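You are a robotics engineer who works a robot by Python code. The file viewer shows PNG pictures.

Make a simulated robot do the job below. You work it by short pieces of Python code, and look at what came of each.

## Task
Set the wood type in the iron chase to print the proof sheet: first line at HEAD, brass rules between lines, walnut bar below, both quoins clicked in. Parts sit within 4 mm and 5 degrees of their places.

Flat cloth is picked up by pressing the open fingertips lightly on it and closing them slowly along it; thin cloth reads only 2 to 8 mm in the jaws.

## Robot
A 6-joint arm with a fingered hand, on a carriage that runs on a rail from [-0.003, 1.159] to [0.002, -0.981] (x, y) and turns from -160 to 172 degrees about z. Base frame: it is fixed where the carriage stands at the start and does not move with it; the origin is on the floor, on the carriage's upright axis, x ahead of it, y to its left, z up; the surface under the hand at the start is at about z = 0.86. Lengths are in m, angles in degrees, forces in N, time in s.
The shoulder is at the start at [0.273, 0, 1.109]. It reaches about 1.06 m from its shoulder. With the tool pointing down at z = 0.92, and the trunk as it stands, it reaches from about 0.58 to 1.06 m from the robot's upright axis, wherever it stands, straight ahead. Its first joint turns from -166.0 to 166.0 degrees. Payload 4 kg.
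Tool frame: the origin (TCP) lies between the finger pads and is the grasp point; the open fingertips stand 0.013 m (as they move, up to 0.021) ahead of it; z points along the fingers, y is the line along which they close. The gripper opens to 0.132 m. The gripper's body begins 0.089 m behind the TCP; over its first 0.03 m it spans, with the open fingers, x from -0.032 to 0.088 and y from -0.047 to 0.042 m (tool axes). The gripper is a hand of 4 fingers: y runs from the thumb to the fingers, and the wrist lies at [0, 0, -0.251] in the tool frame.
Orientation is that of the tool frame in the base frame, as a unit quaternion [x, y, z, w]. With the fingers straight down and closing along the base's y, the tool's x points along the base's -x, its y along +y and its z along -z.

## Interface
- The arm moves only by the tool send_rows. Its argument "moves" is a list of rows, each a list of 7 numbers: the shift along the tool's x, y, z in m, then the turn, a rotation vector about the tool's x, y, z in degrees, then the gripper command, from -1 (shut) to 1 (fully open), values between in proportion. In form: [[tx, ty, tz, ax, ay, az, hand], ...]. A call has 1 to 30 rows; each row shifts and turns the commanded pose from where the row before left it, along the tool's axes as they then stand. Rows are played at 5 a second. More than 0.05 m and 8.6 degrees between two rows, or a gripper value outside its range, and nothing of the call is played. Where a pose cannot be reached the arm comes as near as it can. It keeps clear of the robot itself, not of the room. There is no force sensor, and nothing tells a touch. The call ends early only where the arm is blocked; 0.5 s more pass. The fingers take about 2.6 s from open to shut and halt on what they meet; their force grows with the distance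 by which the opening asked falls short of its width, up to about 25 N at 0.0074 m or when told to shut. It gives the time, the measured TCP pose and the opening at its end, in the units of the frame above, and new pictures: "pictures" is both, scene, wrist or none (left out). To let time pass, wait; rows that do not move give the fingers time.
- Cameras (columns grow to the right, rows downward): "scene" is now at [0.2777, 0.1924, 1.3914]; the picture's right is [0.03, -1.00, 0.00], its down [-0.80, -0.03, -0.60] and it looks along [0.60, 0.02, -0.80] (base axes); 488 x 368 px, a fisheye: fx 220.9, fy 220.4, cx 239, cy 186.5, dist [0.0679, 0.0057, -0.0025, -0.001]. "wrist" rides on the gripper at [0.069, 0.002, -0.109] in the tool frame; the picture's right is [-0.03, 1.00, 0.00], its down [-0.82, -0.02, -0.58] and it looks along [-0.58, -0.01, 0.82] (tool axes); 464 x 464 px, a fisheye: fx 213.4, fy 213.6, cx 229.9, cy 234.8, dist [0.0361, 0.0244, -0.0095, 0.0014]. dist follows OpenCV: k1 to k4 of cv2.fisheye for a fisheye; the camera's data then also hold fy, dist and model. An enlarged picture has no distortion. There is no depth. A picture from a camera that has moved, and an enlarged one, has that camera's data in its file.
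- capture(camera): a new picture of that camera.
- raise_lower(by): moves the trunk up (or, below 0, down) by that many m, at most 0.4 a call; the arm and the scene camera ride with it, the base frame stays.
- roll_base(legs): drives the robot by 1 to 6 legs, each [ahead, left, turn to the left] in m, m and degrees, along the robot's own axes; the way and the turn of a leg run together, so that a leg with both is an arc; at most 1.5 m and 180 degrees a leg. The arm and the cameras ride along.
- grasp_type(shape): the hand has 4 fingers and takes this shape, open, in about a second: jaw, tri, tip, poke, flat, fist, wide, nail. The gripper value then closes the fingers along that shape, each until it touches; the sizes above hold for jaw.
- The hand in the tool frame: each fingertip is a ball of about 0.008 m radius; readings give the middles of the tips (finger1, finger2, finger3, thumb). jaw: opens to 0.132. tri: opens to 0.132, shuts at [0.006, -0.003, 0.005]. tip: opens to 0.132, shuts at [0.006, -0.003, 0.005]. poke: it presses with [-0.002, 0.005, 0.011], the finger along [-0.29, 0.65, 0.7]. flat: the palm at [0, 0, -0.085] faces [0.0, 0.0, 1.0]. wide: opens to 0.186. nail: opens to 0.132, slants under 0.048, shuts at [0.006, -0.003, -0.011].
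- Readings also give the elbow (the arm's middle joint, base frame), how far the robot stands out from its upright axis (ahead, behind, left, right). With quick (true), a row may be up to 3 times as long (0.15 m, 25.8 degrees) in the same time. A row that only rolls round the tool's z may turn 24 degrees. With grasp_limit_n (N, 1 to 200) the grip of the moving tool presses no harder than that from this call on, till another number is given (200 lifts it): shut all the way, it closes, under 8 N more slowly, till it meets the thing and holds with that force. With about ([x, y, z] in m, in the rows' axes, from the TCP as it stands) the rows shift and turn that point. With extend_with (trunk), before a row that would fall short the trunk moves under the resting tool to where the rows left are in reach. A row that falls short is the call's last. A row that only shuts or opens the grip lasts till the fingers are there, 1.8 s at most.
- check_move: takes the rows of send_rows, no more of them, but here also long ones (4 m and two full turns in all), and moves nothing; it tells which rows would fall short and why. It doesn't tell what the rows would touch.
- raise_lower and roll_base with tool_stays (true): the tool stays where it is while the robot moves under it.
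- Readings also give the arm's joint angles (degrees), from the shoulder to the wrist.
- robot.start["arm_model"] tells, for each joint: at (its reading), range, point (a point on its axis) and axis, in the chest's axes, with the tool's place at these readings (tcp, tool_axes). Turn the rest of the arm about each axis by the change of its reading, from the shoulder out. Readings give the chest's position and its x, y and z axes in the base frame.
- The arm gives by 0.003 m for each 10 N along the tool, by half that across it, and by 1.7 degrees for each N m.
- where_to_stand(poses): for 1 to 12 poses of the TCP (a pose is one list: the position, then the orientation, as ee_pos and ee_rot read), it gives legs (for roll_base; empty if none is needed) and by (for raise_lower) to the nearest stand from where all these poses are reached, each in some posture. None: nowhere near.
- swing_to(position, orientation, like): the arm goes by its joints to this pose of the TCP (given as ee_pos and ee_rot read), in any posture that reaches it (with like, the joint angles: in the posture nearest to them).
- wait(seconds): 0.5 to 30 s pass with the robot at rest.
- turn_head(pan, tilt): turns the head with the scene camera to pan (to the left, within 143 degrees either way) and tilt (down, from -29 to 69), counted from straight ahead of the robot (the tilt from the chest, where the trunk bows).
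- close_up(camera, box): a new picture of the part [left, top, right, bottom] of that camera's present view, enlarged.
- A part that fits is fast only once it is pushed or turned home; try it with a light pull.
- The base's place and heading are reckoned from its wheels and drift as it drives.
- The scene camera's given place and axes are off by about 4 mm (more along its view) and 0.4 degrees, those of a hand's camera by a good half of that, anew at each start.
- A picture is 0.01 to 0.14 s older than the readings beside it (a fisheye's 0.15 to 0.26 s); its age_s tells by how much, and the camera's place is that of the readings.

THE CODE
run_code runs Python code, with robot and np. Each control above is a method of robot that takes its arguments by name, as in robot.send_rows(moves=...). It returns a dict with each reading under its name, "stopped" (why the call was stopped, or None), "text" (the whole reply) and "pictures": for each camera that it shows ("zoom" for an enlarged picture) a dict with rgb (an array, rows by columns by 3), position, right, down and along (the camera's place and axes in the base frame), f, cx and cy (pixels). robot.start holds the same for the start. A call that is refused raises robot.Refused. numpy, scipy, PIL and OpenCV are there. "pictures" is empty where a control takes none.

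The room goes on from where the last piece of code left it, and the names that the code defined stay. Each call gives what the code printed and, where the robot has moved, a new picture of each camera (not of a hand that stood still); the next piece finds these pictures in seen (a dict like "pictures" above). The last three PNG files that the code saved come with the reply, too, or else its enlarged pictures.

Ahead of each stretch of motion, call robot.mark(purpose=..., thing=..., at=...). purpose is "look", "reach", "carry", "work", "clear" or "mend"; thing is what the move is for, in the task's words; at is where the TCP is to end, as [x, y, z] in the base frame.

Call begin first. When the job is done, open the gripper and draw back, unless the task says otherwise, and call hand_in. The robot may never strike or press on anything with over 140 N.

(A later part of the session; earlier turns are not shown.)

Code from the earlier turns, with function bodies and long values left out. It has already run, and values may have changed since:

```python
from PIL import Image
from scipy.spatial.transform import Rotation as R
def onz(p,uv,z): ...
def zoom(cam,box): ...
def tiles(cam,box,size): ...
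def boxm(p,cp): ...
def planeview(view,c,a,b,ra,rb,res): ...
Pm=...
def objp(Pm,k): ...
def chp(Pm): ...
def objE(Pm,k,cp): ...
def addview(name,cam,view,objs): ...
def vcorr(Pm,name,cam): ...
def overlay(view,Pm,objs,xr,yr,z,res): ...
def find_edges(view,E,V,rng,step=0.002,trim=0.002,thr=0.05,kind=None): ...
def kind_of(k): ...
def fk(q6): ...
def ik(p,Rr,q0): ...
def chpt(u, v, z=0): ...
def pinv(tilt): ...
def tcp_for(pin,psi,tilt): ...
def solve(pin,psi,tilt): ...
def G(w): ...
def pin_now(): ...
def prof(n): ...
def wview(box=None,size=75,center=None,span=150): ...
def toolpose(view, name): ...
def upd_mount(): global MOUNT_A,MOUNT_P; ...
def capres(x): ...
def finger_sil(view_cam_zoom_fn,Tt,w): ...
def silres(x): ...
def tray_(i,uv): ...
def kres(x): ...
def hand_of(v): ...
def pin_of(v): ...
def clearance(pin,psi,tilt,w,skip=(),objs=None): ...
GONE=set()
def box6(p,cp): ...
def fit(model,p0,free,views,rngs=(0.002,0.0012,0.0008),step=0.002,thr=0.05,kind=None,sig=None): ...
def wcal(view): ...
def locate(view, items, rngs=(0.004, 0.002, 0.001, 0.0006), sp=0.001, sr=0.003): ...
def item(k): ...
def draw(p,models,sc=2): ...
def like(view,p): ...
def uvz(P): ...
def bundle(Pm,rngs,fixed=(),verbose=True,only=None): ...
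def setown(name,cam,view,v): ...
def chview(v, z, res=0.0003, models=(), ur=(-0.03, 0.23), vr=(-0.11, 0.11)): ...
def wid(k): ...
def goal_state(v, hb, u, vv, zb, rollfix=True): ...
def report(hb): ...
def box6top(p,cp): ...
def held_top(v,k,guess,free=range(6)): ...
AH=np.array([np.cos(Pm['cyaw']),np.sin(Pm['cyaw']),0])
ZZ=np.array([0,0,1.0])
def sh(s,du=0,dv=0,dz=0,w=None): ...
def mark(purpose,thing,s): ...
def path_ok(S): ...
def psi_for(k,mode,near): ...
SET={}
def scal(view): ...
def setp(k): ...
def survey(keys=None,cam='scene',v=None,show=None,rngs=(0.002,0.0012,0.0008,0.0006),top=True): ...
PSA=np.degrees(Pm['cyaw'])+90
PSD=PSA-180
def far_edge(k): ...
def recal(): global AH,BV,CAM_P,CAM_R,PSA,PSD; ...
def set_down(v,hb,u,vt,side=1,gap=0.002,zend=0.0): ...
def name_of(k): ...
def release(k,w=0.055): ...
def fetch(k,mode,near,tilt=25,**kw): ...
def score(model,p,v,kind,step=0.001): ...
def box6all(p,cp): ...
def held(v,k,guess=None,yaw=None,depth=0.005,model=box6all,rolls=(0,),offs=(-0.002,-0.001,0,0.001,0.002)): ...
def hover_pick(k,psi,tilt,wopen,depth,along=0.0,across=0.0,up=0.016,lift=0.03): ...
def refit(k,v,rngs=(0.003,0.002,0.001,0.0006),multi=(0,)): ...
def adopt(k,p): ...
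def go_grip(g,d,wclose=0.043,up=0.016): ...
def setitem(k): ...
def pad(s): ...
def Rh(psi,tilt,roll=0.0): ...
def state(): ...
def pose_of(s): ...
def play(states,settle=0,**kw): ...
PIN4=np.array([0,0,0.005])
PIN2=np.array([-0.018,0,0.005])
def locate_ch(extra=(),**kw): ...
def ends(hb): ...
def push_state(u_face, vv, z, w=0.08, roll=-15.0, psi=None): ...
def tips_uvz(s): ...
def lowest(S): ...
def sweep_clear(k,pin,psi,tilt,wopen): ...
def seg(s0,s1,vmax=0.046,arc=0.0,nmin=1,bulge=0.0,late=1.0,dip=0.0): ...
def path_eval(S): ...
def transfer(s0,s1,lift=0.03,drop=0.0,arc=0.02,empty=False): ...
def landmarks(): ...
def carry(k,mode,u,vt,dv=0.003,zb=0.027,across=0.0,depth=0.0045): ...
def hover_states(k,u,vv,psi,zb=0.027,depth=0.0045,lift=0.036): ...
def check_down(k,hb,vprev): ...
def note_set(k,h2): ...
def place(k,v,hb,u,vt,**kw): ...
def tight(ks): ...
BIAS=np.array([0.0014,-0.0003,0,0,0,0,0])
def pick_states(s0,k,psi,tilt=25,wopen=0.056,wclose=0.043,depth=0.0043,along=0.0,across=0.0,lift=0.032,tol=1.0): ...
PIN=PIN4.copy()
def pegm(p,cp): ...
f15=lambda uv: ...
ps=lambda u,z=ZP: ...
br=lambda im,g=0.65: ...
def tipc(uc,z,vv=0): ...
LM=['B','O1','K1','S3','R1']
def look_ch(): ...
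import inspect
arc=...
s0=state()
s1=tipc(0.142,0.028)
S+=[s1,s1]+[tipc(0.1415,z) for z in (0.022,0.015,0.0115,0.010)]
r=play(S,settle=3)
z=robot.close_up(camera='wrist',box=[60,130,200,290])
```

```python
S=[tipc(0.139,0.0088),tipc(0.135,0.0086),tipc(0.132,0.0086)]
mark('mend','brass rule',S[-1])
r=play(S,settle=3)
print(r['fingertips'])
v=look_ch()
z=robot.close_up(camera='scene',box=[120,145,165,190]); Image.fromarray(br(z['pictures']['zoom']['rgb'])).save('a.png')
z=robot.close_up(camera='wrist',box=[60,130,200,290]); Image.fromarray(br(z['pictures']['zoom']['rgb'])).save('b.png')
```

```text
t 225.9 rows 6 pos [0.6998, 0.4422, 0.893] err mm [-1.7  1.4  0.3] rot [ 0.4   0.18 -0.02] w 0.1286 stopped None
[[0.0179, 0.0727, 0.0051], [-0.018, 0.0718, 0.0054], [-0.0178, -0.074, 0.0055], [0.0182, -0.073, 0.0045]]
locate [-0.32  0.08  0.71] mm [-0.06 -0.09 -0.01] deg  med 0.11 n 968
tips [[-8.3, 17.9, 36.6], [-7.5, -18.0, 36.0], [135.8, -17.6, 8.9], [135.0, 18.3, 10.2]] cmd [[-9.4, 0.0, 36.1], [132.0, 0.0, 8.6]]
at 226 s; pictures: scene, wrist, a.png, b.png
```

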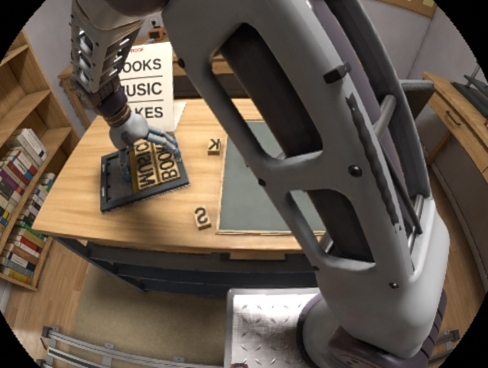

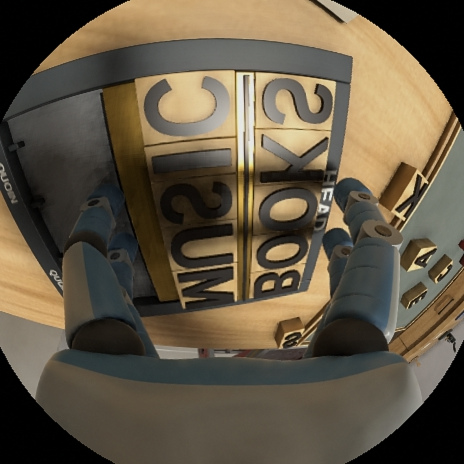

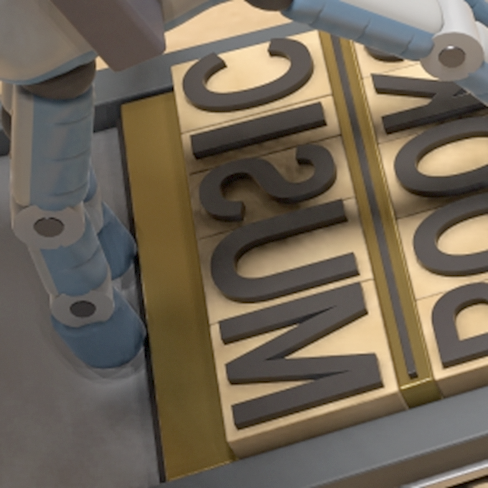

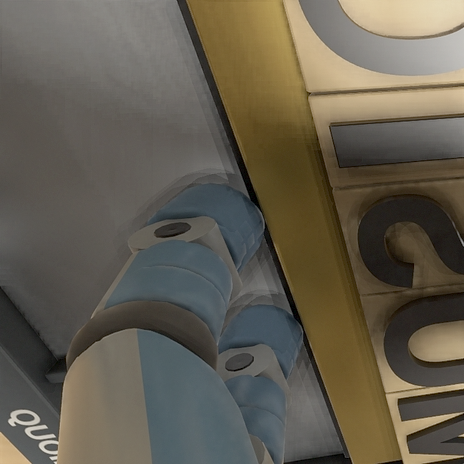

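```python
S=[tipc(u/1000,z/1000) for u,z in ((131,9.5),(130.6,11.5),(130.5,13.5),(130.3,16),(130,18))]
mark('mend','brass rule',S[-1])
r=play(S,settle=2)
print(r['fingertips'])
v=look_ch()
z=robot.close_up(camera='scene',box=[120,145,165,190]); Image.fromarray(br(z['pictures']['zoom']['rgb'])).save('a.png')
z=robot.close_up(camera='wrist',box=[60,130,200,290]); Image.fromarray(br(z['pictures']['zoom']['rgb'])).save('b.png')
```

```text
t 227.8 rows 7 pos [0.7022, 0.4389, 0.9038] err mm [-0.1 -0.1  1.7] rot [ 0.27  0.27 -0.03] w 0.1253 stopped None
[[0.0179, 0.0727, 0.0051], [-0.018, 0.0718, 0.0054], [-0.0184, -0.0698, 0.0062], [0.0195, -0.069, 0.0045]]
locate [ 1.15  1.71 -0.38] mm [ 0.05 -0.07  0.05] deg  med 0.101 n 952
tips [[-12.0, 18.2, 46.2], [-11.2, -17.7, 45.7], [127.8, -18.1, 18.7], [127.3, 19.8, 20.6]] cmd [[-11.4, 0.0, 45.5], [130.0, 0.0, 18.0]]
at 228 s; pictures: scene, wrist, a.png, b.png
```

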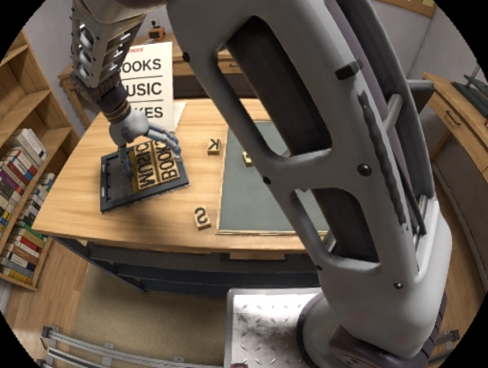

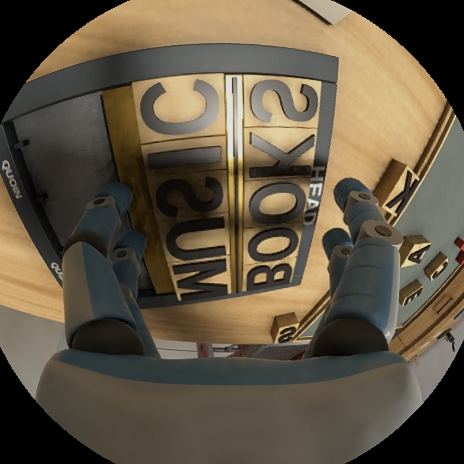

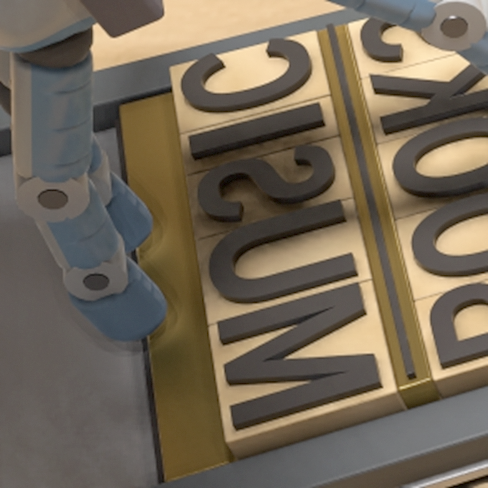

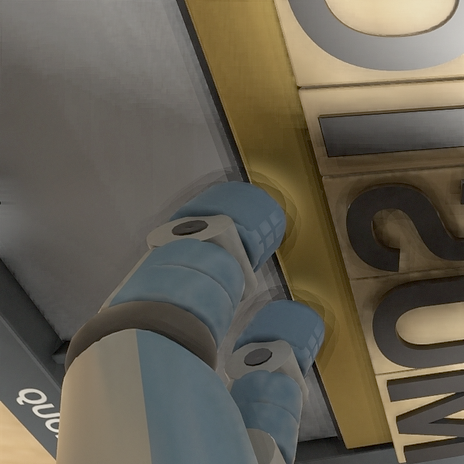

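```python
import math,time
def sim(path,muf,muw=0.5,mub=0.5,m=0.276,T=0.2,r=8.0,nail=None,kx=3.3,kz=2.5,sw=2.5,log=False):
    # mm, N, s ; rule frame: a along (0..19.8, strip to 22.8), b (0..9.9)
    b0,b1=4.95-sw/2,4.95+sw/2
    I=m*(19.8**2+9.9**2)/12*1e-3; M=m*1e-3; x,z,th=9.9,4.95,0.0; vx=vz=om=0.0
    fx,fz=path[0]; fm=0.05e-3*4; fvx=fvz=0; dt=5e-5; st={}; out=[]
    corners=[(-9.9,-4.95),(-9.9,4.95),(9.9,-4.95),(9.9,4.95)]
    boxes=[(-9.9,9.9,-4.95,4.95),(9.9,12.9,b0-4.95,b1-4.95)]
    n=int(T/dt)
    def con(key,pen,nx,nz,rvx,rvz,k,mu):
        vn=rvx*nx+rvz*nz; N=max(0,k*pen-k*0.0006*vn); vt=-rvx*nz+rvz*nx
        s=st.get(key,0)+vt*dt; f=-k*s-k*0.0006*vt
        if abs(f)>mu*N: f=math.copysign(mu*N,f); s=-f/k
        st[key]=s; return N*nx-f*nz,N*nz+f*nx
    for i in range(len(path)):
        p0=path[max(i-1,0)]; p1=path[i]
        for j in range(n):
            cx=p0[0]+(p1[0]-p0[0])*j/n; cz=p0[1]+(p1[1]-p0[1])*j/n
            c,s=math.cos(th),math.sin(th); Fx=0;Fz=-m*9.81;Tq=0
            for q,(a,b) in enumerate(corners):
                rx,rz=a*c-b*s,a*s+b*c; ux,uz=vx-om*rz,vz+om*rx
                if z+rz<0: gx,gz=con(('f',q),-(z+rz),0,1,ux,uz,40,mub); Fx+=gx;Fz+=gz;Tq+=rx*gz-rz*gx
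                else: st.pop(('f',q),None)
                if x+rx<0: gx,gz=con(('w',q),-(x+rx),1,0,ux,uz,40,muw); Fx+=gx;Fz+=gz;Tq+=rx*gz-rz*gx
                else: st.pop(('w',q),None)
            Gx=kx*(cx-fx)-0.05*fvx; Gz=kz*(cz-fz)-0.05*fvz
            for nm,ox,oz,rr,mu,k in [('p',0,0,r,muf,12)]+([('n',nail[0],nail[1],0.4,0.2,30)] if nail else []):
                px,pz=fx+ox,fz+oz
                if pz<rr: gx,gz=con((nm,'bed'),rr-pz,0,1,fvx,fvz,k,mu); Gx+=gx;Gz+=gz
                la,lb=(px-x)*c+(pz-z)*s,-(px-x)*s+(pz-z)*c
                for q,(a0,a1,c0,c1) in enumerate(boxes):
                    qa,qb=min(max(la,a0),a1),min(max(lb,c0),c1); d=math.hypot(la-qa,lb-qb)
                    if 1e-9<d<rr:
                        na,nb=(qa-la)/d,(qb-lb)/d; nx,nz=na*c-nb*s,na*s+nb*c; rx,rz=qa*c-qb*s,qa*s+qb*c
                        gx,gz=con((nm,q),rr-d,nx,nz,vx-om*rz-fvx,vz+om*rx-fvz,k,mu); Fx+=gx;Fz+=gz;Tq+=rx*gz-rz*gx; Gx-=gx;Gz-=gz
                    else: st.pop((nm,q),None)
            vx+=Fx/M*dt;vz+=Fz/M*dt;om+=Tq/I*dt;x+=vx*dt;z+=vz*dt;th+=om*dt
            fvx+=Gx/fm*dt;fvz+=Gz/fm*dt;fx+=fvx*dt;fz+=fvz*dt
        out.append((round(math.degrees(th)),round(fx,1),round(fz,1),round(kx*(fx-cx),1)))
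    return out
t0=time.time()
P1=[(29.2,12.4)]+[(x+0.3,z+0.3) for x,z in arc]
P2=[(34,9.2)]+[(u-105.8+0.9,z+0.4) for u,z in ((132,8.6),(131,9.5),(130.6,11.5),(130.5,13.5),(130.3,16),(130,18))]
for mu in (0.5,0.7,0.9,1.2):
    print(mu,'try1',[o[0] for o in sim(P1,mu,T=0.08)],'try2',sim(P2,mu,T=0.08))
print(time.time()-t0)
```

```text
0.5 try1 [0, 0, 0, 0, 0, 0, 0, 0, 0, 0, 0, 0] try2 [(0, 34.0, 9.2, 0.0), (0, 29.6, 9.1, 8.2), (0, 29.1, 9.6, 10.0), (0, 27.4, 12.2, 5.6), (0, 26.7, 13.4, 3.5), (0, 25.5, 15.8, 0.3), (0, 25.2, 17.9, 0.2)]
0.7 try1 [0, 0, 0, 0, 0, 0, 0, 0, 0, 0, 0, 0] try2 [(0, 34.0, 9.2, 0.0), (0, 29.6, 9.1, 8.2), (0, 29.3, 9.4, 10.4), (0, 28.1, 11.5, 8.0), (0, 26.7, 13.3, 3.7), (0, 25.5, 15.8, 0.3), (0, 25.2, 17.9, 0.2)]
0.9 try1 [0, 0, 0, 0, 0, 0, 0, 0, 0, 0, 0, 0] try2 [(0, 34.0, 9.2, 0.0), (0, 29.6, 9.1, 8.2), (0, 29.3, 9.4, 10.4), (2, 29.1, 10.4, 11.4), (9, 29.2, 12.7, 12.0), (17, 29.1, 15.7, 12.1), (24, 28.6, 18.4, 11.5)]
1.2 try1 [0, 0, 1, 0, 0, 0, 0, 0, 0, 0, 0, 0] try2 [(0, 34.0, 9.2, 0.0), (0, 29.6, 9.1, 8.2), (0, 29.3, 9.4, 10.4), (2, 29.1, 10.4, 11.4), (9, 29.2, 12.7, 12.0), (17, 29.1, 15.7, 12.1), (24, 28.6, 18.4, 11.5)]
1.4058849811553955
at 228 s; pictures: none, as the robot has not moved
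```

```python
def notch(thd,pre,a=27.24,b=12.86):
    t=math.radians(thd); aa=a-pre; return (9.9*math.sin(t)+aa*math.cos(t)-b*math.sin(t),aa*math.sin(t)+b*math.cos(t))
for pre in (3,5,7,9):
  for z0 in (8.2,12.9):
    P=[(34,z0),(27.24-pre,z0)]+[notch(t,pre,b=z0) for t in (5,10,15,20,30,40,50,60,70,80)]
    res=[]
    for mu in (0.4,0.5,0.6,0.7,0.8):
        o=sim(P,mu,T=0.08); res.append((mu,o[-1][0],max(q[0] for q in o),round(max(q[3] for q in o))))
    print(pre,z0,res)
```

```text
3 8.2 [(0.4, 0, 0, 16), (0.5, 0, 1, 16), (0.6, 0, 2, 16), (0.7, 91, 91, 20), (0.8, 91, 91, 20)]
3 12.9 [(0.4, 0, 0, 8), (0.5, 0, 0, 8), (0.6, 0, 0, 8), (0.7, 0, 0, 8), (0.8, 0, 1, 8)]
5 8.2 [(0.4, 0, 0, 21), (0.5, 0, 1, 21), (0.6, 0, 1, 21), (0.7, 91, 91, 24), (0.8, 91, 91, 24)]
5 12.9 [(0.4, 0, 0, 13), (0.5, 0, 0, 13), (0.6, 0, 0, 13), (0.7, 0, 1, 14), (0.8, 0, 23, 15)]
7 8.2 [(0.4, 0, 0, 26), (0.5, 0, 1, 26), (0.6, 0, 2, 26), (0.7, 91, 91, 28), (0.8, 91, 91, 28)]
7 12.9 [(0.4, 0, 0, 18), (0.5, 0, 0, 18), (0.6, 0, 0, 19), (0.7, 0, 2, 19), (0.8, 0, 2, 19)]
9 8.2 [(0.4, 0, 0, 32), (0.5, 0, 1, 32), (0.6, 0, 2, 32), (0.7, 0, 3, 32), (0.8, 91, 91, 32)]
9 12.9 [(0.4, 0, 0, 22), (0.5, 0, 0, 23), (0.6, 0, 0, 24), (0.7, 0, 2, 24), (0.8, 0, 2, 24)]
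at 228 s; pictures: none, as the robot has not moved
```

```python
def sim2(path,muf,muw=0.5,mub=0.5,m=0.276,T=0.08,kx=3.3,kz=2.5,sw=2.5,lean=0.0):
    b0,b1=4.95-sw/2,4.95+sw/2
    I=m*(19.8**2+9.9**2)/12*1e-3; M=m*1e-3; x,z,th=9.9,4.95,0.0; vx=vz=om=0.0
    fx,fz=path[0]; fm=0.05e-3*4; fvx=fvz=0; dt=5e-5; st={}; out=[]
    corners=[(-9.9,-4.95),(-9.9,4.95),(9.9,-4.95),(9.9,4.95)]; front=[(9.9,-4.95),(9.9,4.95),(12.9,b0-4.95),(12.9,b1-4.95)]
    boxes=[(-9.9,9.9,-4.95,4.95),(9.9,12.9,b0-4.95,b1-4.95)]; n=int(T/dt); cl,sl=math.cos(math.radians(-lean)),math.sin(math.radians(-lean))
    def con(key,pen,nx,nz,rvx,rvz,k,mu):
        vn=rvx*nx+rvz*nz; N=max(0,k*pen-k*0.0006*vn); vt=-rvx*nz+rvz*nx
        s=st.get(key,0)+vt*dt; f=-k*s-k*0.0006*vt
        if abs(f)>mu*N: f=math.copysign(mu*N,f); s=-f/k
        st[key]=s; return N*nx-f*nz,N*nz+f*nx
    for i in range(len(path)):
        p0=path[max(i-1,0)]; p1=path[i]
        for j in range(n):
            cx=p0[0]+(p1[0]-p0[0])*j/n; cz=p0[1]+(p1[1]-p0[1])*j/n
            c,s=math.cos(th),math.sin(th); Fx=0;Fz=-m*9.81;Tq=0
            for q,(a,b) in enumerate(corners):
                rx,rz=a*c-b*s,a*s+b*c; ux,uz=vx-om*rz,vz+om*rx
                if z+rz<0: gx,gz=con(('f',q),-(z+rz),0,1,ux,uz,40,mub); Fx+=gx;Fz+=gz;Tq+=rx*gz-rz*gx
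                else: st.pop(('f',q),None)
                if x+rx<0: gx,gz=con(('w',q),-(x+rx),1,0,ux,uz,40,muw); Fx+=gx;Fz+=gz;Tq+=rx*gz-rz*gx
                else: st.pop(('w',q),None)
            Gx=kx*(cx-fx)-0.05*fvx; Gz=kz*(cz-fz)-0.05*fvz
            for q,(a,b) in enumerate(front):
                rx,rz=a*c-b*s,a*s+b*c; dx,dz=x+rx-fx,z+rz-fz; la,lb=dx*cl+dz*sl,-dx*sl+dz*cl
                if la>0 and 0<lb<19.8:
                    pen,nx,nz=(la,-cl,-sl) if la<lb else (lb,sl,-cl)
                    gx,gz=con(('c',q),pen,nx,nz,vx-om*rz-fvx,vz+om*rx-fvz,60,muf); Fx+=gx;Fz+=gz;Tq+=rx*gz-rz*gx; Gx-=gx;Gz-=gz
                else: st.pop(('c',q),None)
            la,lb=(fx-x)*c+(fz-z)*s,-(fx-x)*s+(fz-z)*c
            for q,(a0,a1,c0,c1) in enumerate(boxes):
                if a0<la<a1 and c0<lb<c1:
                    pen,na,nb=min((a1-la,-1,0),(c1-lb,0,-1),(lb-c0,0,1)); nx,nz=na*c-nb*s,na*s+nb*c; rx,rz=fx-x,fz-z
                    gx,gz=con(('e',q),pen,nx,nz,vx-om*rz-fvx,vz+om*rx-fvz,60,muf); Fx+=gx;Fz+=gz;Tq+=rx*gz-rz*gx; Gx-=gx;Gz-=gz
                else: st.pop(('e',q),None)
            vx+=Fx/M*dt;vz+=Fz/M*dt;om+=Tq/I*dt;x+=vx*dt;z+=vz*dt;th+=om*dt
            fvx+=Gx/fm*dt;fvz+=Gz/fm*dt;fx+=fvx*dt;fz+=fvz*dt
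        out.append((round(math.degrees(th)),round(fx,1),round(fz,1),round(kx*(fx-cx),1)))
    return out
for lean,z0 in((0,0.5),(2,2.0)):
  for pre in (3,4.5,6):
    P=[(26,z0),(22.8-pre,z0),(23-pre,z0+2),(23.3-pre,z0+4),(23.3-pre,z0+7),(23-pre*0.8,z0+10),(21.5-pre*0.6,z0+12),(17,z0+13.5),(14,z0+14.5),(11,z0+15),(9.2,z0+15)]
    print(lean,pre,[(mu,sim2(P,mu,muw=mu,mub=mu,lean=lean)[-1][0]) for mu in(0.25,0.3,0.35,0.4,0.5,0.8,1.0)])
print(sim2(P,0.5,lean=2))
print({k:np.round(v_,4) for k,v_ in Pm.items() if k.startswith(('K2','S2','t','z','c','E','A','C1'))})
```

```text
0 3 [(0.25, 89), (0.3, 85), (0.35, 72), (0.4, 85), (0.5, 84), (0.8, 81), (1.0, 60)]
0 4.5 [(0.25, 89), (0.3, 85), (0.35, 85), (0.4, 85), (0.5, 84), (0.8, 81), (1.0, 60)]
0 6 [(0.25, 89), (0.3, 85), (0.35, 85), (0.4, 85), (0.5, 84), (0.8, 81), (1.0, 60)]
2 3 [(0.25, 90), (0.3, 90), (0.35, 90), (0.4, 85), (0.5, 84), (0.8, 89), (1.0, 72)]
2 4.5 [(0.25, 90), (0.3, 85), (0.35, 85), (0.4, 85), (0.5, 84), (0.8, 89), (1.0, 72)]
2 6 [(0.25, 85), (0.3, 85), (0.35, 85), (0.4, 85), (0.5, 84), (0.8, 89), (1.0, 72)]
[(0, 26.0, 2.0, 0.0), (0, 22.3, 2.0, 18.3), (1, 22.3, 2.5, 17.6), (4, 22.4, 3.7, 16.9), (12, 22.8, 7.1, 18.1), (23, 22.7, 11.3, 15.0), (31, 22.1, 14.3, 14.0), (37, 21.4, 16.6, 14.4), (61, 16.3, 18.1, 7.5), (74, 12.7, 19.3, 5.7), (84, 9.9, 19.6, 2.3)]
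{'ztray': np.float64(0.8671), 'ztab': np.float64(0.8581), 'cx': np.float64(0.686), 'cy': np.float64(0.4758), 'cyaw': np.float64(-1.1537), 'cW': np.float64(0.1681), 'cL': np.float64(0.201), 'ct': np.float64(0.0175), 'czt': np.float64(0.8767), 'czb': np.float64(0.8655), 'Ax': np.float64(0.7236), 'Ay': np.float64(0.1678), 'Aa': np.float64(1.8778), 'C1x': np.float64(0.7175), 'C1y': np.float64(0.0174), 'C1a': np.float64(-0.2958), 'Ex': np.float64(0.6488), 'Ey': np.float64(0.0374), 'Ea': np.float64(2.399), 'S2x': np.float64(0.5452), 'S2y': np.float64(0.2833), 'S2a': np.float64(-2.7574), 'K2x': np.float64(0.7738), 'K2y': np.float64(0.2777), 'K2a': np.float64(-0.0113)}
at 228 s; pictures: none, as the robot has not moved
```

```python
z=zoom('scene',[195,125,245,175]); 
im=draw(scal([z])[0],[(boxm,objp(Pm,'K2'))],2); Image.fromarray(im).save('a.png')
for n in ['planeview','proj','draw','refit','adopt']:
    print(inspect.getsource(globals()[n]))
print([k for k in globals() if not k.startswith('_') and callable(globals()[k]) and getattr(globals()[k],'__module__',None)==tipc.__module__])
print(PIN,PIN2,PIN4,BIAS,PSA,PSD)
```

```text
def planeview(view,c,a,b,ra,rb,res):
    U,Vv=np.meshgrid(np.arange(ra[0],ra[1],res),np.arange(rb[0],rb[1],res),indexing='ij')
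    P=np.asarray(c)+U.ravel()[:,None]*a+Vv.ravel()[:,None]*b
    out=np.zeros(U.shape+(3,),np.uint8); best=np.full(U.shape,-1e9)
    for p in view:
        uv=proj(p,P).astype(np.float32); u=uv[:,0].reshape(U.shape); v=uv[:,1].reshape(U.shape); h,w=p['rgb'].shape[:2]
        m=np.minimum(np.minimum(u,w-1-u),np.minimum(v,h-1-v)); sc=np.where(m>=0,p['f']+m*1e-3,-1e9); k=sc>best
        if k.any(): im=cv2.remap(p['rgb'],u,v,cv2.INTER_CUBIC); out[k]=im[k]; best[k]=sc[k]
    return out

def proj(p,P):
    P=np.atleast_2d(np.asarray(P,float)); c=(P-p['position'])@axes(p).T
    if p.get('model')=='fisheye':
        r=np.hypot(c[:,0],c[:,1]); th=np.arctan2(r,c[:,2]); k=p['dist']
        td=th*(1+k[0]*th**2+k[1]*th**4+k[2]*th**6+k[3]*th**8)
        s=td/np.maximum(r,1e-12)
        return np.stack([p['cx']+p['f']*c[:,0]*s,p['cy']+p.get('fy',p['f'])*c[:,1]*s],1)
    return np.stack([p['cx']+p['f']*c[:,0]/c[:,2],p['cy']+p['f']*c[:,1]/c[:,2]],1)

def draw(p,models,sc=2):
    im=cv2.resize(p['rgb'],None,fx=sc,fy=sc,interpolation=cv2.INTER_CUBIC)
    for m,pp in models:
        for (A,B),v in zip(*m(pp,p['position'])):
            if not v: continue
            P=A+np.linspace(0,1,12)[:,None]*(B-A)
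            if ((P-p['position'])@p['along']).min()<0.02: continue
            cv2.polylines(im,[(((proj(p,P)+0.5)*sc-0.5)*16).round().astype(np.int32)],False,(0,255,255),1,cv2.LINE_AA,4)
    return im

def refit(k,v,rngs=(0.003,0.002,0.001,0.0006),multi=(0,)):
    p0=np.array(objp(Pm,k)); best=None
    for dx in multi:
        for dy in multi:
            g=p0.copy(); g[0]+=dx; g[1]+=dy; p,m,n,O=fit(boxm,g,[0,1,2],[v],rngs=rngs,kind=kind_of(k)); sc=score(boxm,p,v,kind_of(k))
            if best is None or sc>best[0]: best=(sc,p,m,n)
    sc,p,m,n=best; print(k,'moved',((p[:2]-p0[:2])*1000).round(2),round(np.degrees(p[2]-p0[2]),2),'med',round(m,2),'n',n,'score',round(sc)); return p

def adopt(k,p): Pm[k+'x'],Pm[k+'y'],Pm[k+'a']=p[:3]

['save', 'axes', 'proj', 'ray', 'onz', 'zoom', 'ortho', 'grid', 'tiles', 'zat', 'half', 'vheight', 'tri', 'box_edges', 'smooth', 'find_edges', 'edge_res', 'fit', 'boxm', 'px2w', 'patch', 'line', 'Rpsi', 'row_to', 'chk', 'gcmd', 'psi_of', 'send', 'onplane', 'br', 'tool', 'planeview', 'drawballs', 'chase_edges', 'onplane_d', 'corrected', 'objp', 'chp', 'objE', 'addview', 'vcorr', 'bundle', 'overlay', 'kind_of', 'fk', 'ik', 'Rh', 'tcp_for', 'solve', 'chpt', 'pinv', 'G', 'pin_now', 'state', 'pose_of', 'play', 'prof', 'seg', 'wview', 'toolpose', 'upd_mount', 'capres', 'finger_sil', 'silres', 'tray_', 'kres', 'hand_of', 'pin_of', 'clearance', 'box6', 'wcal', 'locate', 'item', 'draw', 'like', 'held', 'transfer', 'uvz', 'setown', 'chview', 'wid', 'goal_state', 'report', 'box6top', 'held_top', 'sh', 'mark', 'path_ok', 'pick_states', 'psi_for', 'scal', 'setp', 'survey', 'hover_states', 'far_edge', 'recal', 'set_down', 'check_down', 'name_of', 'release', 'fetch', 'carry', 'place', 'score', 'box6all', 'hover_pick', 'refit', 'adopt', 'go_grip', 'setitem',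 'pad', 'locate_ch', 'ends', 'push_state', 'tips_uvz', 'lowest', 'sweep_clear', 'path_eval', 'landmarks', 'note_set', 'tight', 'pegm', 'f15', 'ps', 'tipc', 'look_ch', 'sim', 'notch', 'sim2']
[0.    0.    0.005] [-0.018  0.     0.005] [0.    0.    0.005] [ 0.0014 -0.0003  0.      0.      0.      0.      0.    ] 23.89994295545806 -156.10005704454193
at 228 s; pictures: a.png
```

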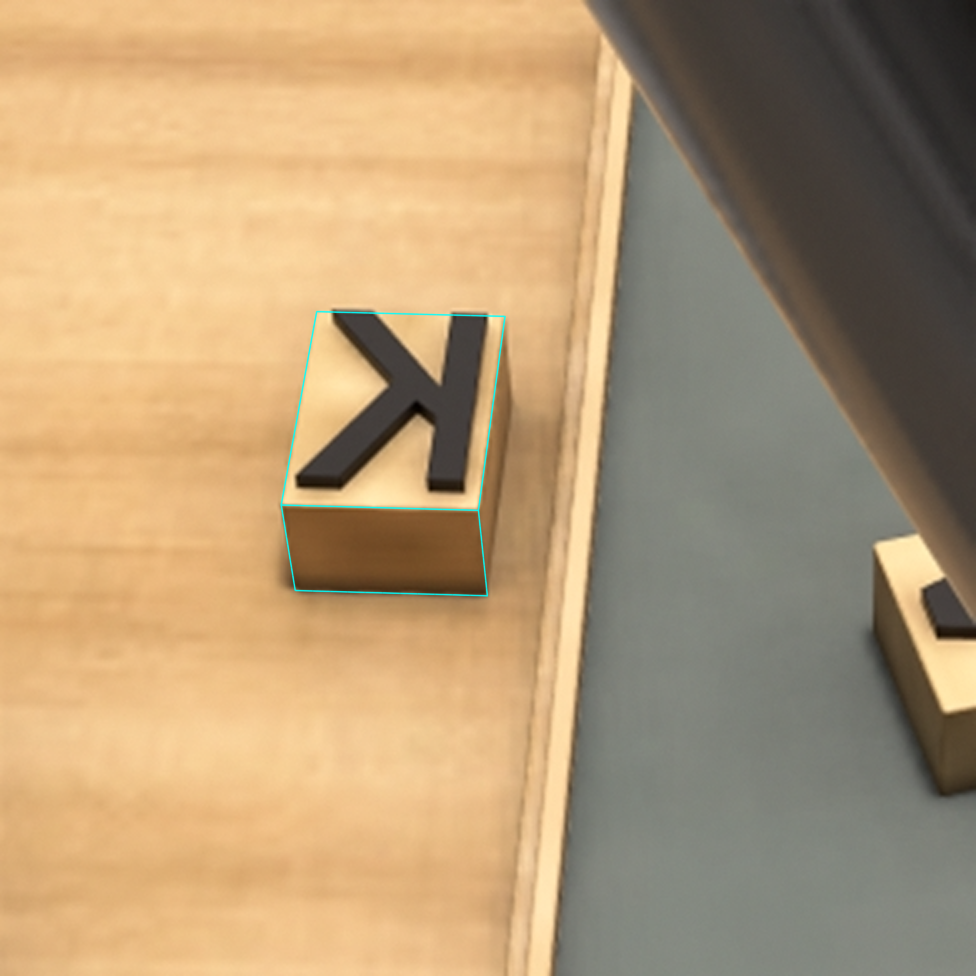

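```python
V=scal(tiles('scene',[180,195,240,245],32))
p=refit('S2',V)
z=zoom('scene',[180,193,232,245]); zz=scal([z])[0]
im=draw(zz,[(boxm,p)],2); Image.fromarray(im).save('a.png')
im=planeview(V,np.array([0.545,0.27,Pm['ztab']+0.014]),np.array([-1,0,0]),np.array([0,-1,0]),(-0.06,0.06),(-0.06,0.06),0.00015); Image.fromarray(im).save('b.png')
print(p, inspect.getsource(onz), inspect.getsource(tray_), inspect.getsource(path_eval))
```

```text
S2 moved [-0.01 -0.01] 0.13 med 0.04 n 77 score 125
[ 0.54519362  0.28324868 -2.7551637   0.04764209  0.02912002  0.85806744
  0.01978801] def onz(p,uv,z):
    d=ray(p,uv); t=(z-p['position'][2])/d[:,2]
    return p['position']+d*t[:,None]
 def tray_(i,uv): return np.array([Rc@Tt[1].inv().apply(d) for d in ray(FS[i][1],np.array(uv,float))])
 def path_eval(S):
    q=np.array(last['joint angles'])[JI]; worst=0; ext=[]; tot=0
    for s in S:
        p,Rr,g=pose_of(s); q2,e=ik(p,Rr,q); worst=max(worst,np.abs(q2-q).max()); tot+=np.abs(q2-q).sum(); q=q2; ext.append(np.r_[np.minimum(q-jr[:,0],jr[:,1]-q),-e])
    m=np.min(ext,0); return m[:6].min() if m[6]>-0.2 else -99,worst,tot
at 228 s; pictures: a.png, b.png
```

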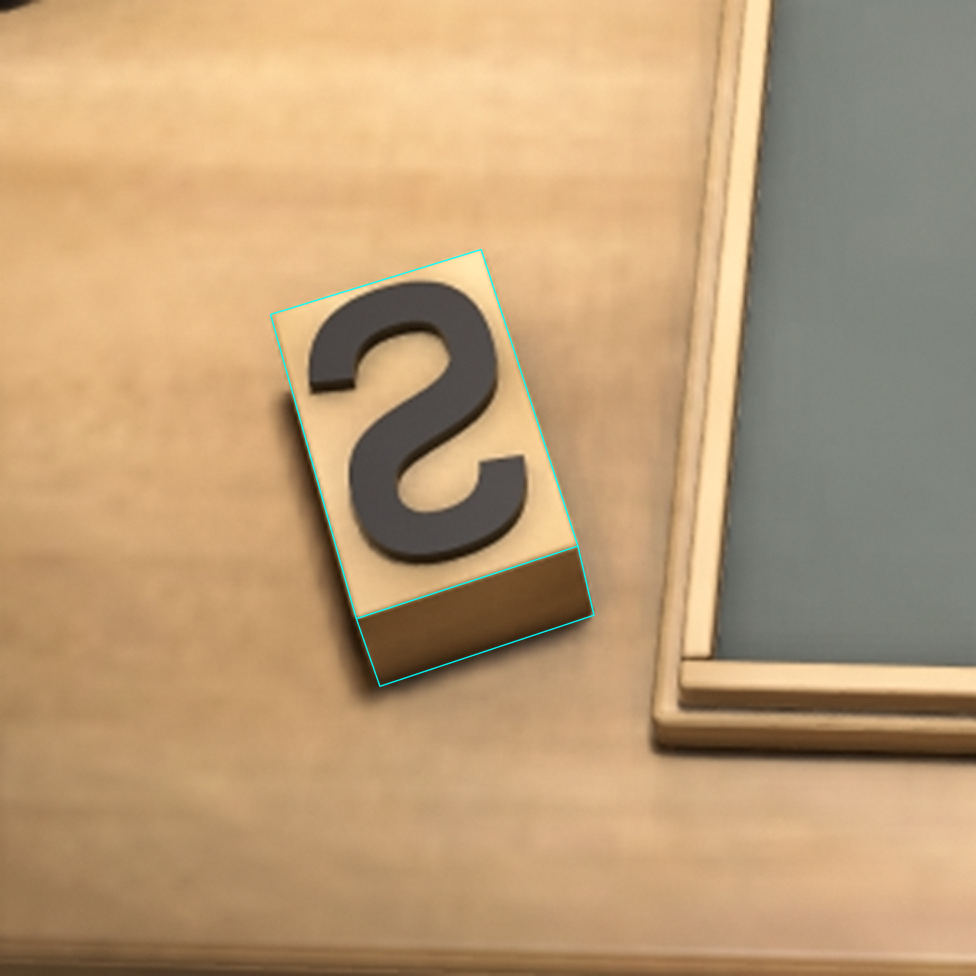

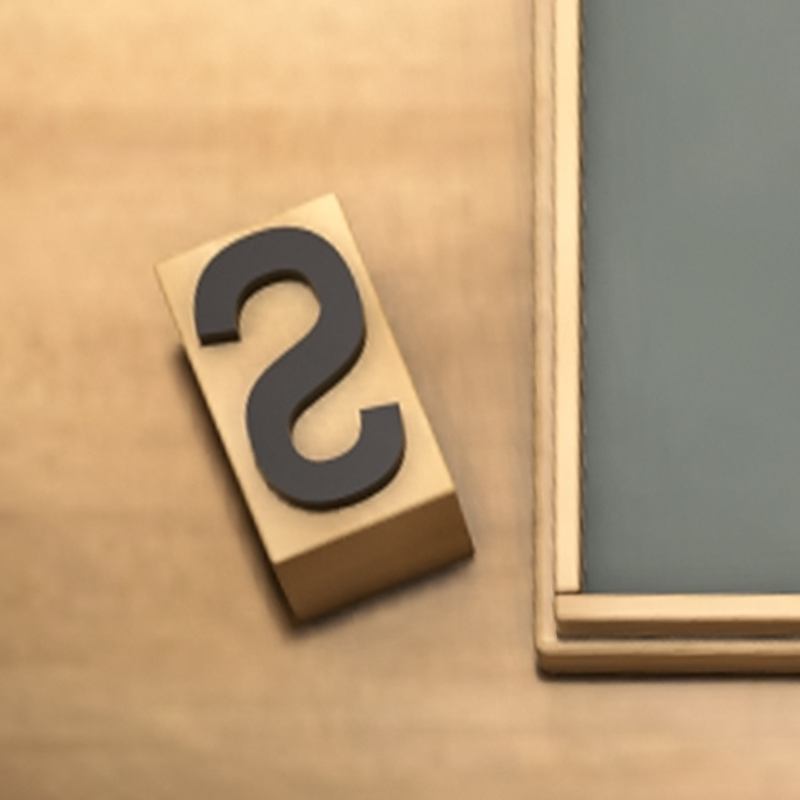

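```python
adopt('S2',p)
x,y,a,l,wd,z0,h=objp(Pm,'S2'); al=-0.0025
psi=np.degrees(a)
g=np.array([x+al*np.cos(a),y+al*np.sin(a),z0+h-0.0043,psi,0,0.036,0])+BIAS
s0=state(); up=0.018
S=transfer(s0,sh(g,dz=up+0.010),lift=0.03,arc=0.012)+[sh(g,dz=up+0.004),sh(g,dz=up)]
print(len(S),path_ok(S),round(psi,1),[round((lowest([s])-Pm['czb'])*1000) for s in S])
```

```text
path (0, 1, 0)
joint margins [112.  82.  14. 153.  52.  48.] max step 8.6 min |j6| None end [-49.  11. 133.   0.  36. 117.]
11 True -157.9 [25, 40, 53, 56, 57, 55, 50, 43, 36, 30, 26]
at 228 s; pictures: none, as the robot has not moved
```

```python
mark('reach','type block S',g)
r=play(S,settle=4); print(r['fingertips'])
V=wview([0,10,464,360],size=80)
v=locate(V,[item('S2'),item('CH')],rngs=(0.003,0.002,0.001,0.0006),sp=0.001); Tt=hand_of(v)
Ri=R.from_euler('z',-a)
for t in r['fingertips']: 
    P=Tt[0]+Tt[1].apply(t); print((Ri.apply(P-[x,y,z0])*1000).round(1),P.round(4))
print('pin-cmd',((pin_of(v)-pin_now())*1000).round(2))
z=like(v,zoom('wrist',[120,110,340,330])); Image.fromarray(draw(z,[(boxm,objp(Pm,'S2'))],1.8)).save('a.png')
```

```text
t 230.9 rows 15 pos [0.5477, 0.2832, 0.8974] err mm [-1.2 -0.7  0.8] rot [0.   0.   0.12] w 0.0354 stopped None
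[[0.0183, 0.0256, 0.0051], [-0.0175, 0.0261, 0.0053], [-0.0184, -0.0246, 0.0052], [0.0188, -0.0258, 0.0038]]
locate [ 1.27  0.83 -0.36] mm [ 0.15 -0.14  0.03] deg  med 0.076 n 215
[-22.5  26.2  34.6] [0.5759 0.2675 0.8927]
[13.3 26.7 34.3] [0.543  0.2535 0.8923]
[ 14.3 -24.   34.4] [0.5229 0.3001 0.8925]
[-22.9 -25.2  35.9] [0.5569 0.3153 0.894 ]
pin-cmd [0.34 0.37 1.16]
at 231 s; pictures: scene, wrist, a.png
```

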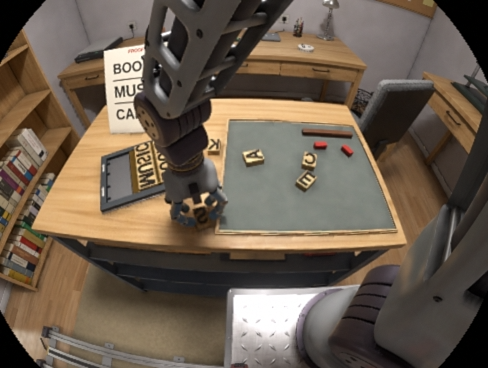

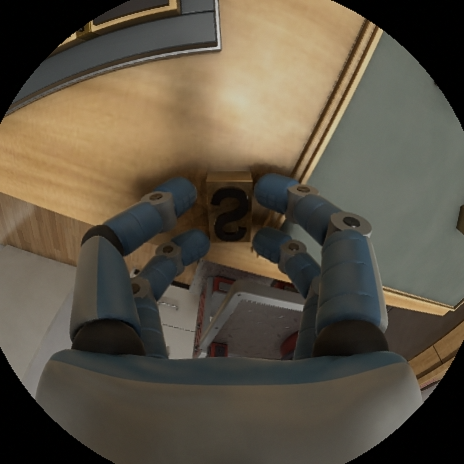

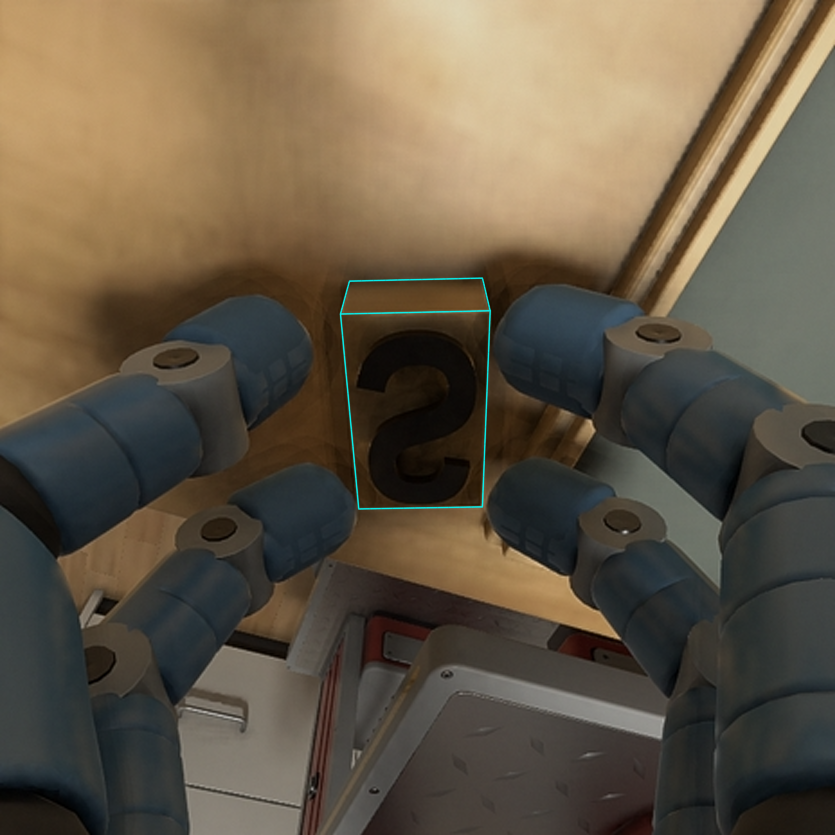

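```python
ea=np.array([np.cos(a),np.sin(a),0]); eb=np.array([-np.sin(a),np.cos(a),0])
g2=g.copy(); g2[:3]+=ea*0.0019-eb*0.0024+ZZ*(-0.0008)
c=g2.copy(); c[5]=0.019; m_=g2.copy(); m_[5]=0.033
mark('reach','type block S',g2)
r=play([sh(g2,dz=0.011),sh(g2,dz=0.005),sh(g2,dz=0.001),m_,c,c,c]); print(r['fingertips'])
V=wview([0,10,464,360],size=80)
v=locate(V,[item('CH')],rngs=(0.003,0.002,0.001,0.0006),sp=0.001)
z=like(v,zoom('wrist',[120,110,340,330])); Image.fromarray(br(draw(z,[(boxm,objp(Pm,'S2'))],1.8))).save('a.png')
```

```text
t 233.3 rows 7 pos [0.5448, 0.2864, 0.8765] err mm [-1.4  1.  -1.3] rot [0.   0.   0.12] w 0.0283 stopped None
[[0.0172, 0.0191, 0.0047], [-0.0174, 0.0191, 0.0043], [-0.0184, -0.02, 0.0034], [0.018, -0.0202, 0.0031]]
locate [1.55 0.58 0.72] mm [ 0.06 -0.09 -0.07] deg  med 0.013 n 89
at 233 s; pictures: scene, wrist, a.png
```

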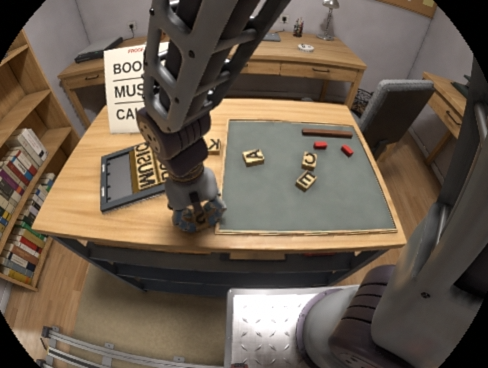

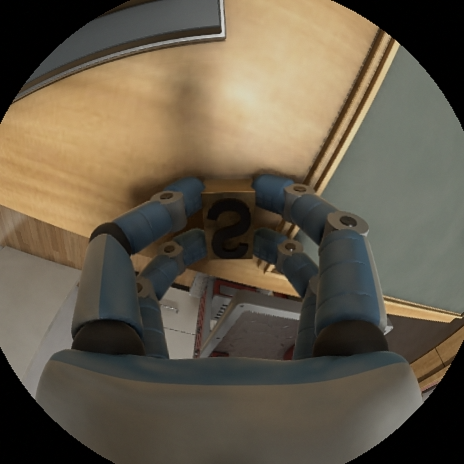

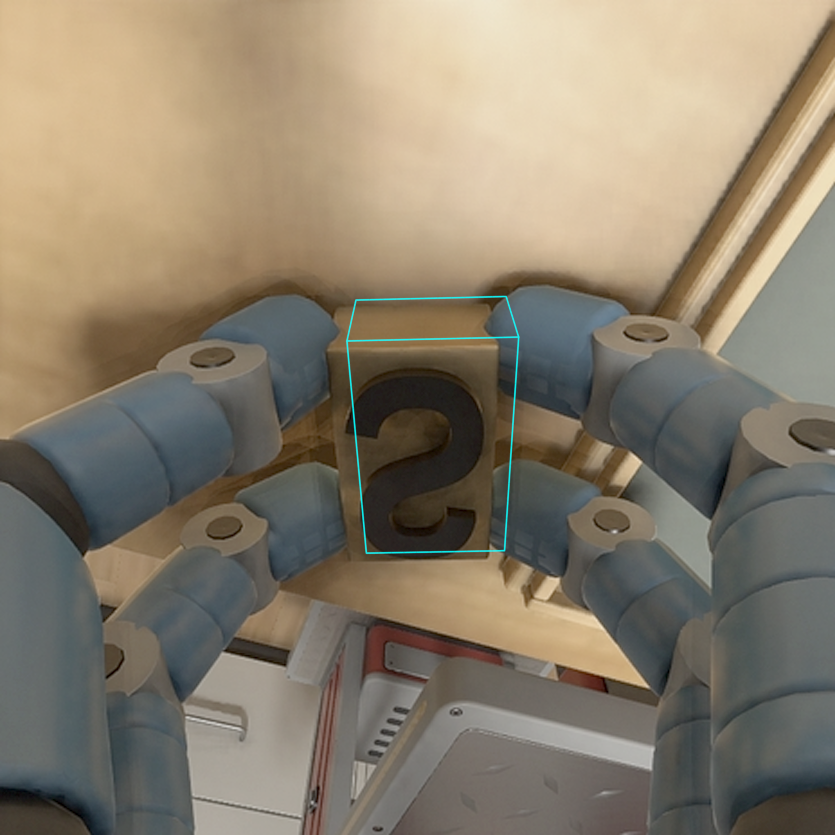

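```python
PSS=PSD+90
S,g=hover_states('S2',0.162,0.0,PSS,zb=0.020,depth=0.0055,lift=0.04); assert path_ok(S)
print([round((pose_of(s)[0][2]-0.005-0.0145-Pm['czb'])*1000) for s in S],[ (uvz(s[:3])[:2]*1000).round().tolist() for s in S])
mark('mend','brass rule',sh(g,dz=-0.02)); r=play(S,settle=4); GONE.add('S2'); print(r['fingertips'])
V=wview([10,20,464,360],size=80); v=locate(V,landmarks(),rngs=(0.003,0.002,0.001,0.0006),sp=0.001)
l,w,z0,h=objp(Pm,'S2')[3:]
best=None
for al_ in (0.002,0.0035,0.005):
    hb=held(v,'S2',guess=[*(pin_of(v)+[0,0,0.0055]+AH*al_),Pm['cyaw'],0,0,l,w,h],offs=(-0.001,0,0.001)); report(hb)
print('pin-cmd',((uvz(pin_of(v))-uvz(pin_now()))*1000).round(2))
z=like(v,zoom('wrist',[140,130,320,310])); Image.fromarray(br(draw(z,[(box6all,hb)],1.8))).save('b.png')
```

```text
path (0, 1, 0)
joint margins [108.  78.  13. 164.  56.  54.] max step 7.7 min |j6| None end [-56.  40.  82.   0.  58.  32.]
[-1, 11, 25, 38, 41, 44, 45, 46, 46, 46, 45, 44, 42, 39, 35, 30, 25, 21, 20] [[-17.0, -205.0], [-17.0, -205.0], [-17.0, -205.0], [-11.0, -198.0], [2.0, -183.0], [18.0, -165.0], [33.0, -147.0], [49.0, -129.0], [65.0, -111.0], [80.0, -93.0], [96.0, -75.0], [112.0, -58.0], [127.0, -40.0], [143.0, -22.0], [156.0, -7.0], [162.0, -0.0], [162.0, -0.0], [162.0, -0.0], [162.0, -0.0]]
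t 238.0 rows 23 pos [0.6601, 0.533, 0.9042] err mm [-1.   1.  -0.6] rot [ 0.32  0.07 -0.23] w 0.028 stopped None
[[0.0172, 0.0191, 0.0047], [-0.0174, 0.0191, 0.0043], [-0.0184, -0.02, 0.0034], [0.018, -0.0202, 0.0031]]
locate [-0.47  0.05  0.39] mm [-0.01 -0.3  -0.06] deg  med 0.111 n 659
held S2 top-pin (along, across, up) mm [ 2.64 -0.76  6.2 ] yaw-hand -0.31 roll,pitch [0.   1.28] med 0.051 score 132 [29 16 29 14  0 16  0  0  0  4  4]
bottom u,v,z [161.38  -1.65  20.98] sides -16.31 13.01 yaw -0.54 roll 0.0
held S2 top-pin (along, across, up) mm [ 2.92 -0.78  6.78] yaw-hand -0.28 roll,pitch [ 0.57 -0.84] med 0.047 score 108 [29 16 29 16  0  0  0  0  0  4  5]
bottom u,v,z [160.36  -1.48  21.55] sides -16.14 13.18 yaw -0.51 roll 0.57
held S2 top-pin (along, across, up) mm [ 4.73 -0.75  6.36] yaw-hand -0.22 roll,pitch [-0.23  2.12] med 0.047 score 98 [29  6 29 16  0  0  0  0  0  6  5]
bottom u,v,z [159.58  -1.73  21.14] sides -16.39 12.93 yaw -0.45 roll -0.23
pin-cmd [ 1.57 -0.87  0.27]
at 238 s; pictures: scene, wrist, b.png
```

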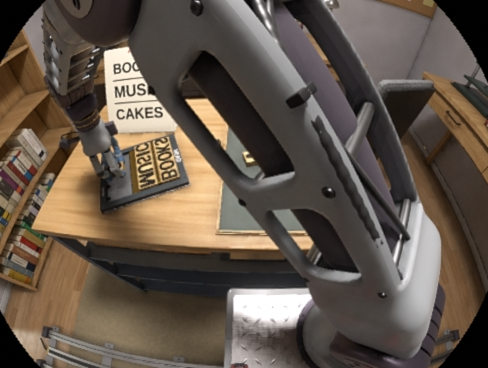

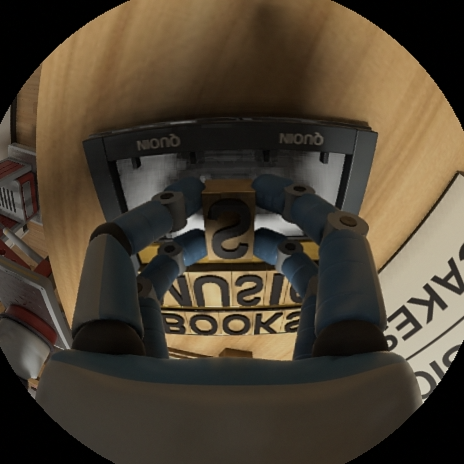

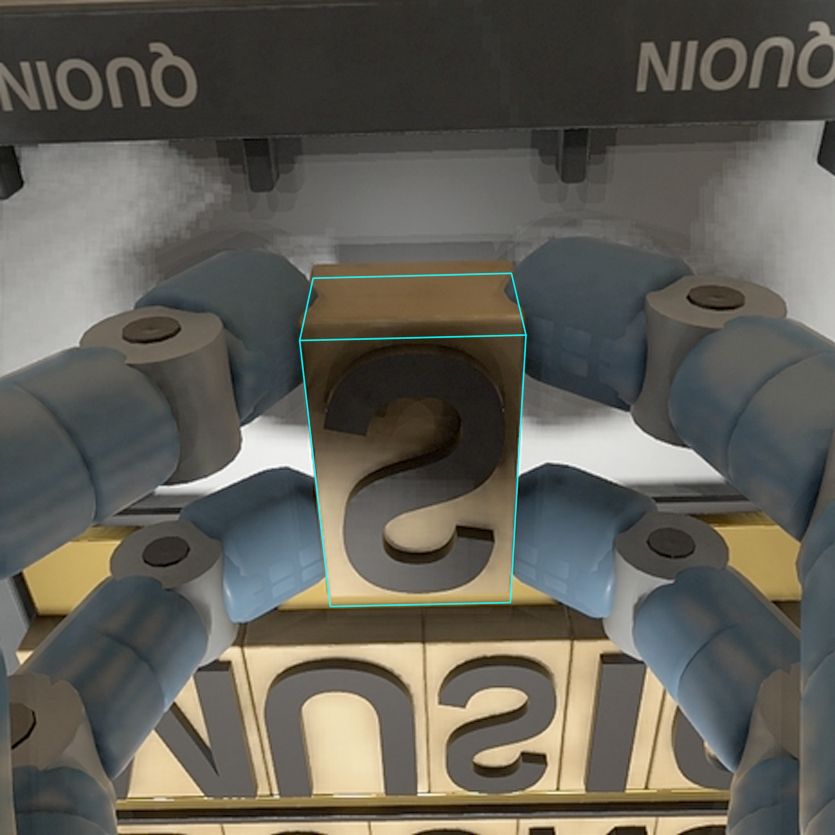

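```python
hb=held(v,'S2',guess=[*(pin_of(v)+[0,0,0.0055]+AH*0.002),Pm['cyaw'],0,0,l,w,h],offs=(-0.001,0,0.001)); HB2=(v,hb)
def Fs(x,z,vv=0.0016,tl=-2.5): return np.array([*chpt((105.8+x+25.2)/1000,vv,(z+12.4)/1000),PSS+0.5,tl,0.019,0])
S=[Fs(30.5,15,0.001,-1.5),Fs(29.5,8),Fs(28,3.5),Fs(25.5,1.7),Fs(22,1.4),Fs(19.5,1.4),Fs(18.3,1.4)]
assert path_ok(S); mark('mend','brass rule',S[-1]); r=play(S,settle=3); print(r['fingertips'])
v2,h2=check_down('S2',hb,v)
z=robot.close_up(camera='scene',box=[100,140,160,200]); Image.fromarray(br(z['pictures']['zoom']['rgb'])).save('a.png')
z=like(v2,zoom('wrist',[120,130,340,350])); Image.fromarray(br(draw(z,[(box6all,h2)],1.8))).save('b.png')
```

```text
held S2 top-pin (along, across, up) mm [ 2.64 -0.76  6.2 ] yaw-hand -0.31 roll,pitch [0.   1.28] med 0.051 score 132 [29 16 29 14  0 16  0  0  0  4  4]
joint margins [107.  77.  64. 161.  56. 138.] max step 1.8 min |j6| None end [-56.  41.  83.  -3.  57.  33.]
t 240.1 rows 10 pos [0.6651, 0.526, 0.8848] err mm [-2.5  4.8  0.5] rot [ 0.64  0.18 -0.16] w 0.028 stopped None
[[0.0172, 0.0191, 0.0047], [-0.0174, 0.0191, 0.0043], [-0.0184, -0.02, 0.0034], [0.018, -0.0202, 0.0031]]
locate [-1.52  1.79  0.9 ] mm [-0.06 -0.25 -0.01] deg  med 0.101 n 613
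carried: bottom u,v,z [152.88   0.94   1.61] sides -13.72 15.6 yaw -0.04 roll -0.05
held S2 top-pin (along, across, up) mm [ 2.01 -0.81  6.52] yaw-hand -0.34 roll,pitch [-0.17  0.08] med 0.04 score 115 [29 16 29 16]
seen:    bottom u,v,z [153.6    0.84   1.83] sides -13.82 15.5 yaw -0.06 roll -0.17
pin-cmd [6.28 0.11 1.3 ]
at 240 s; pictures: scene, wrist, a.png, b.png
```

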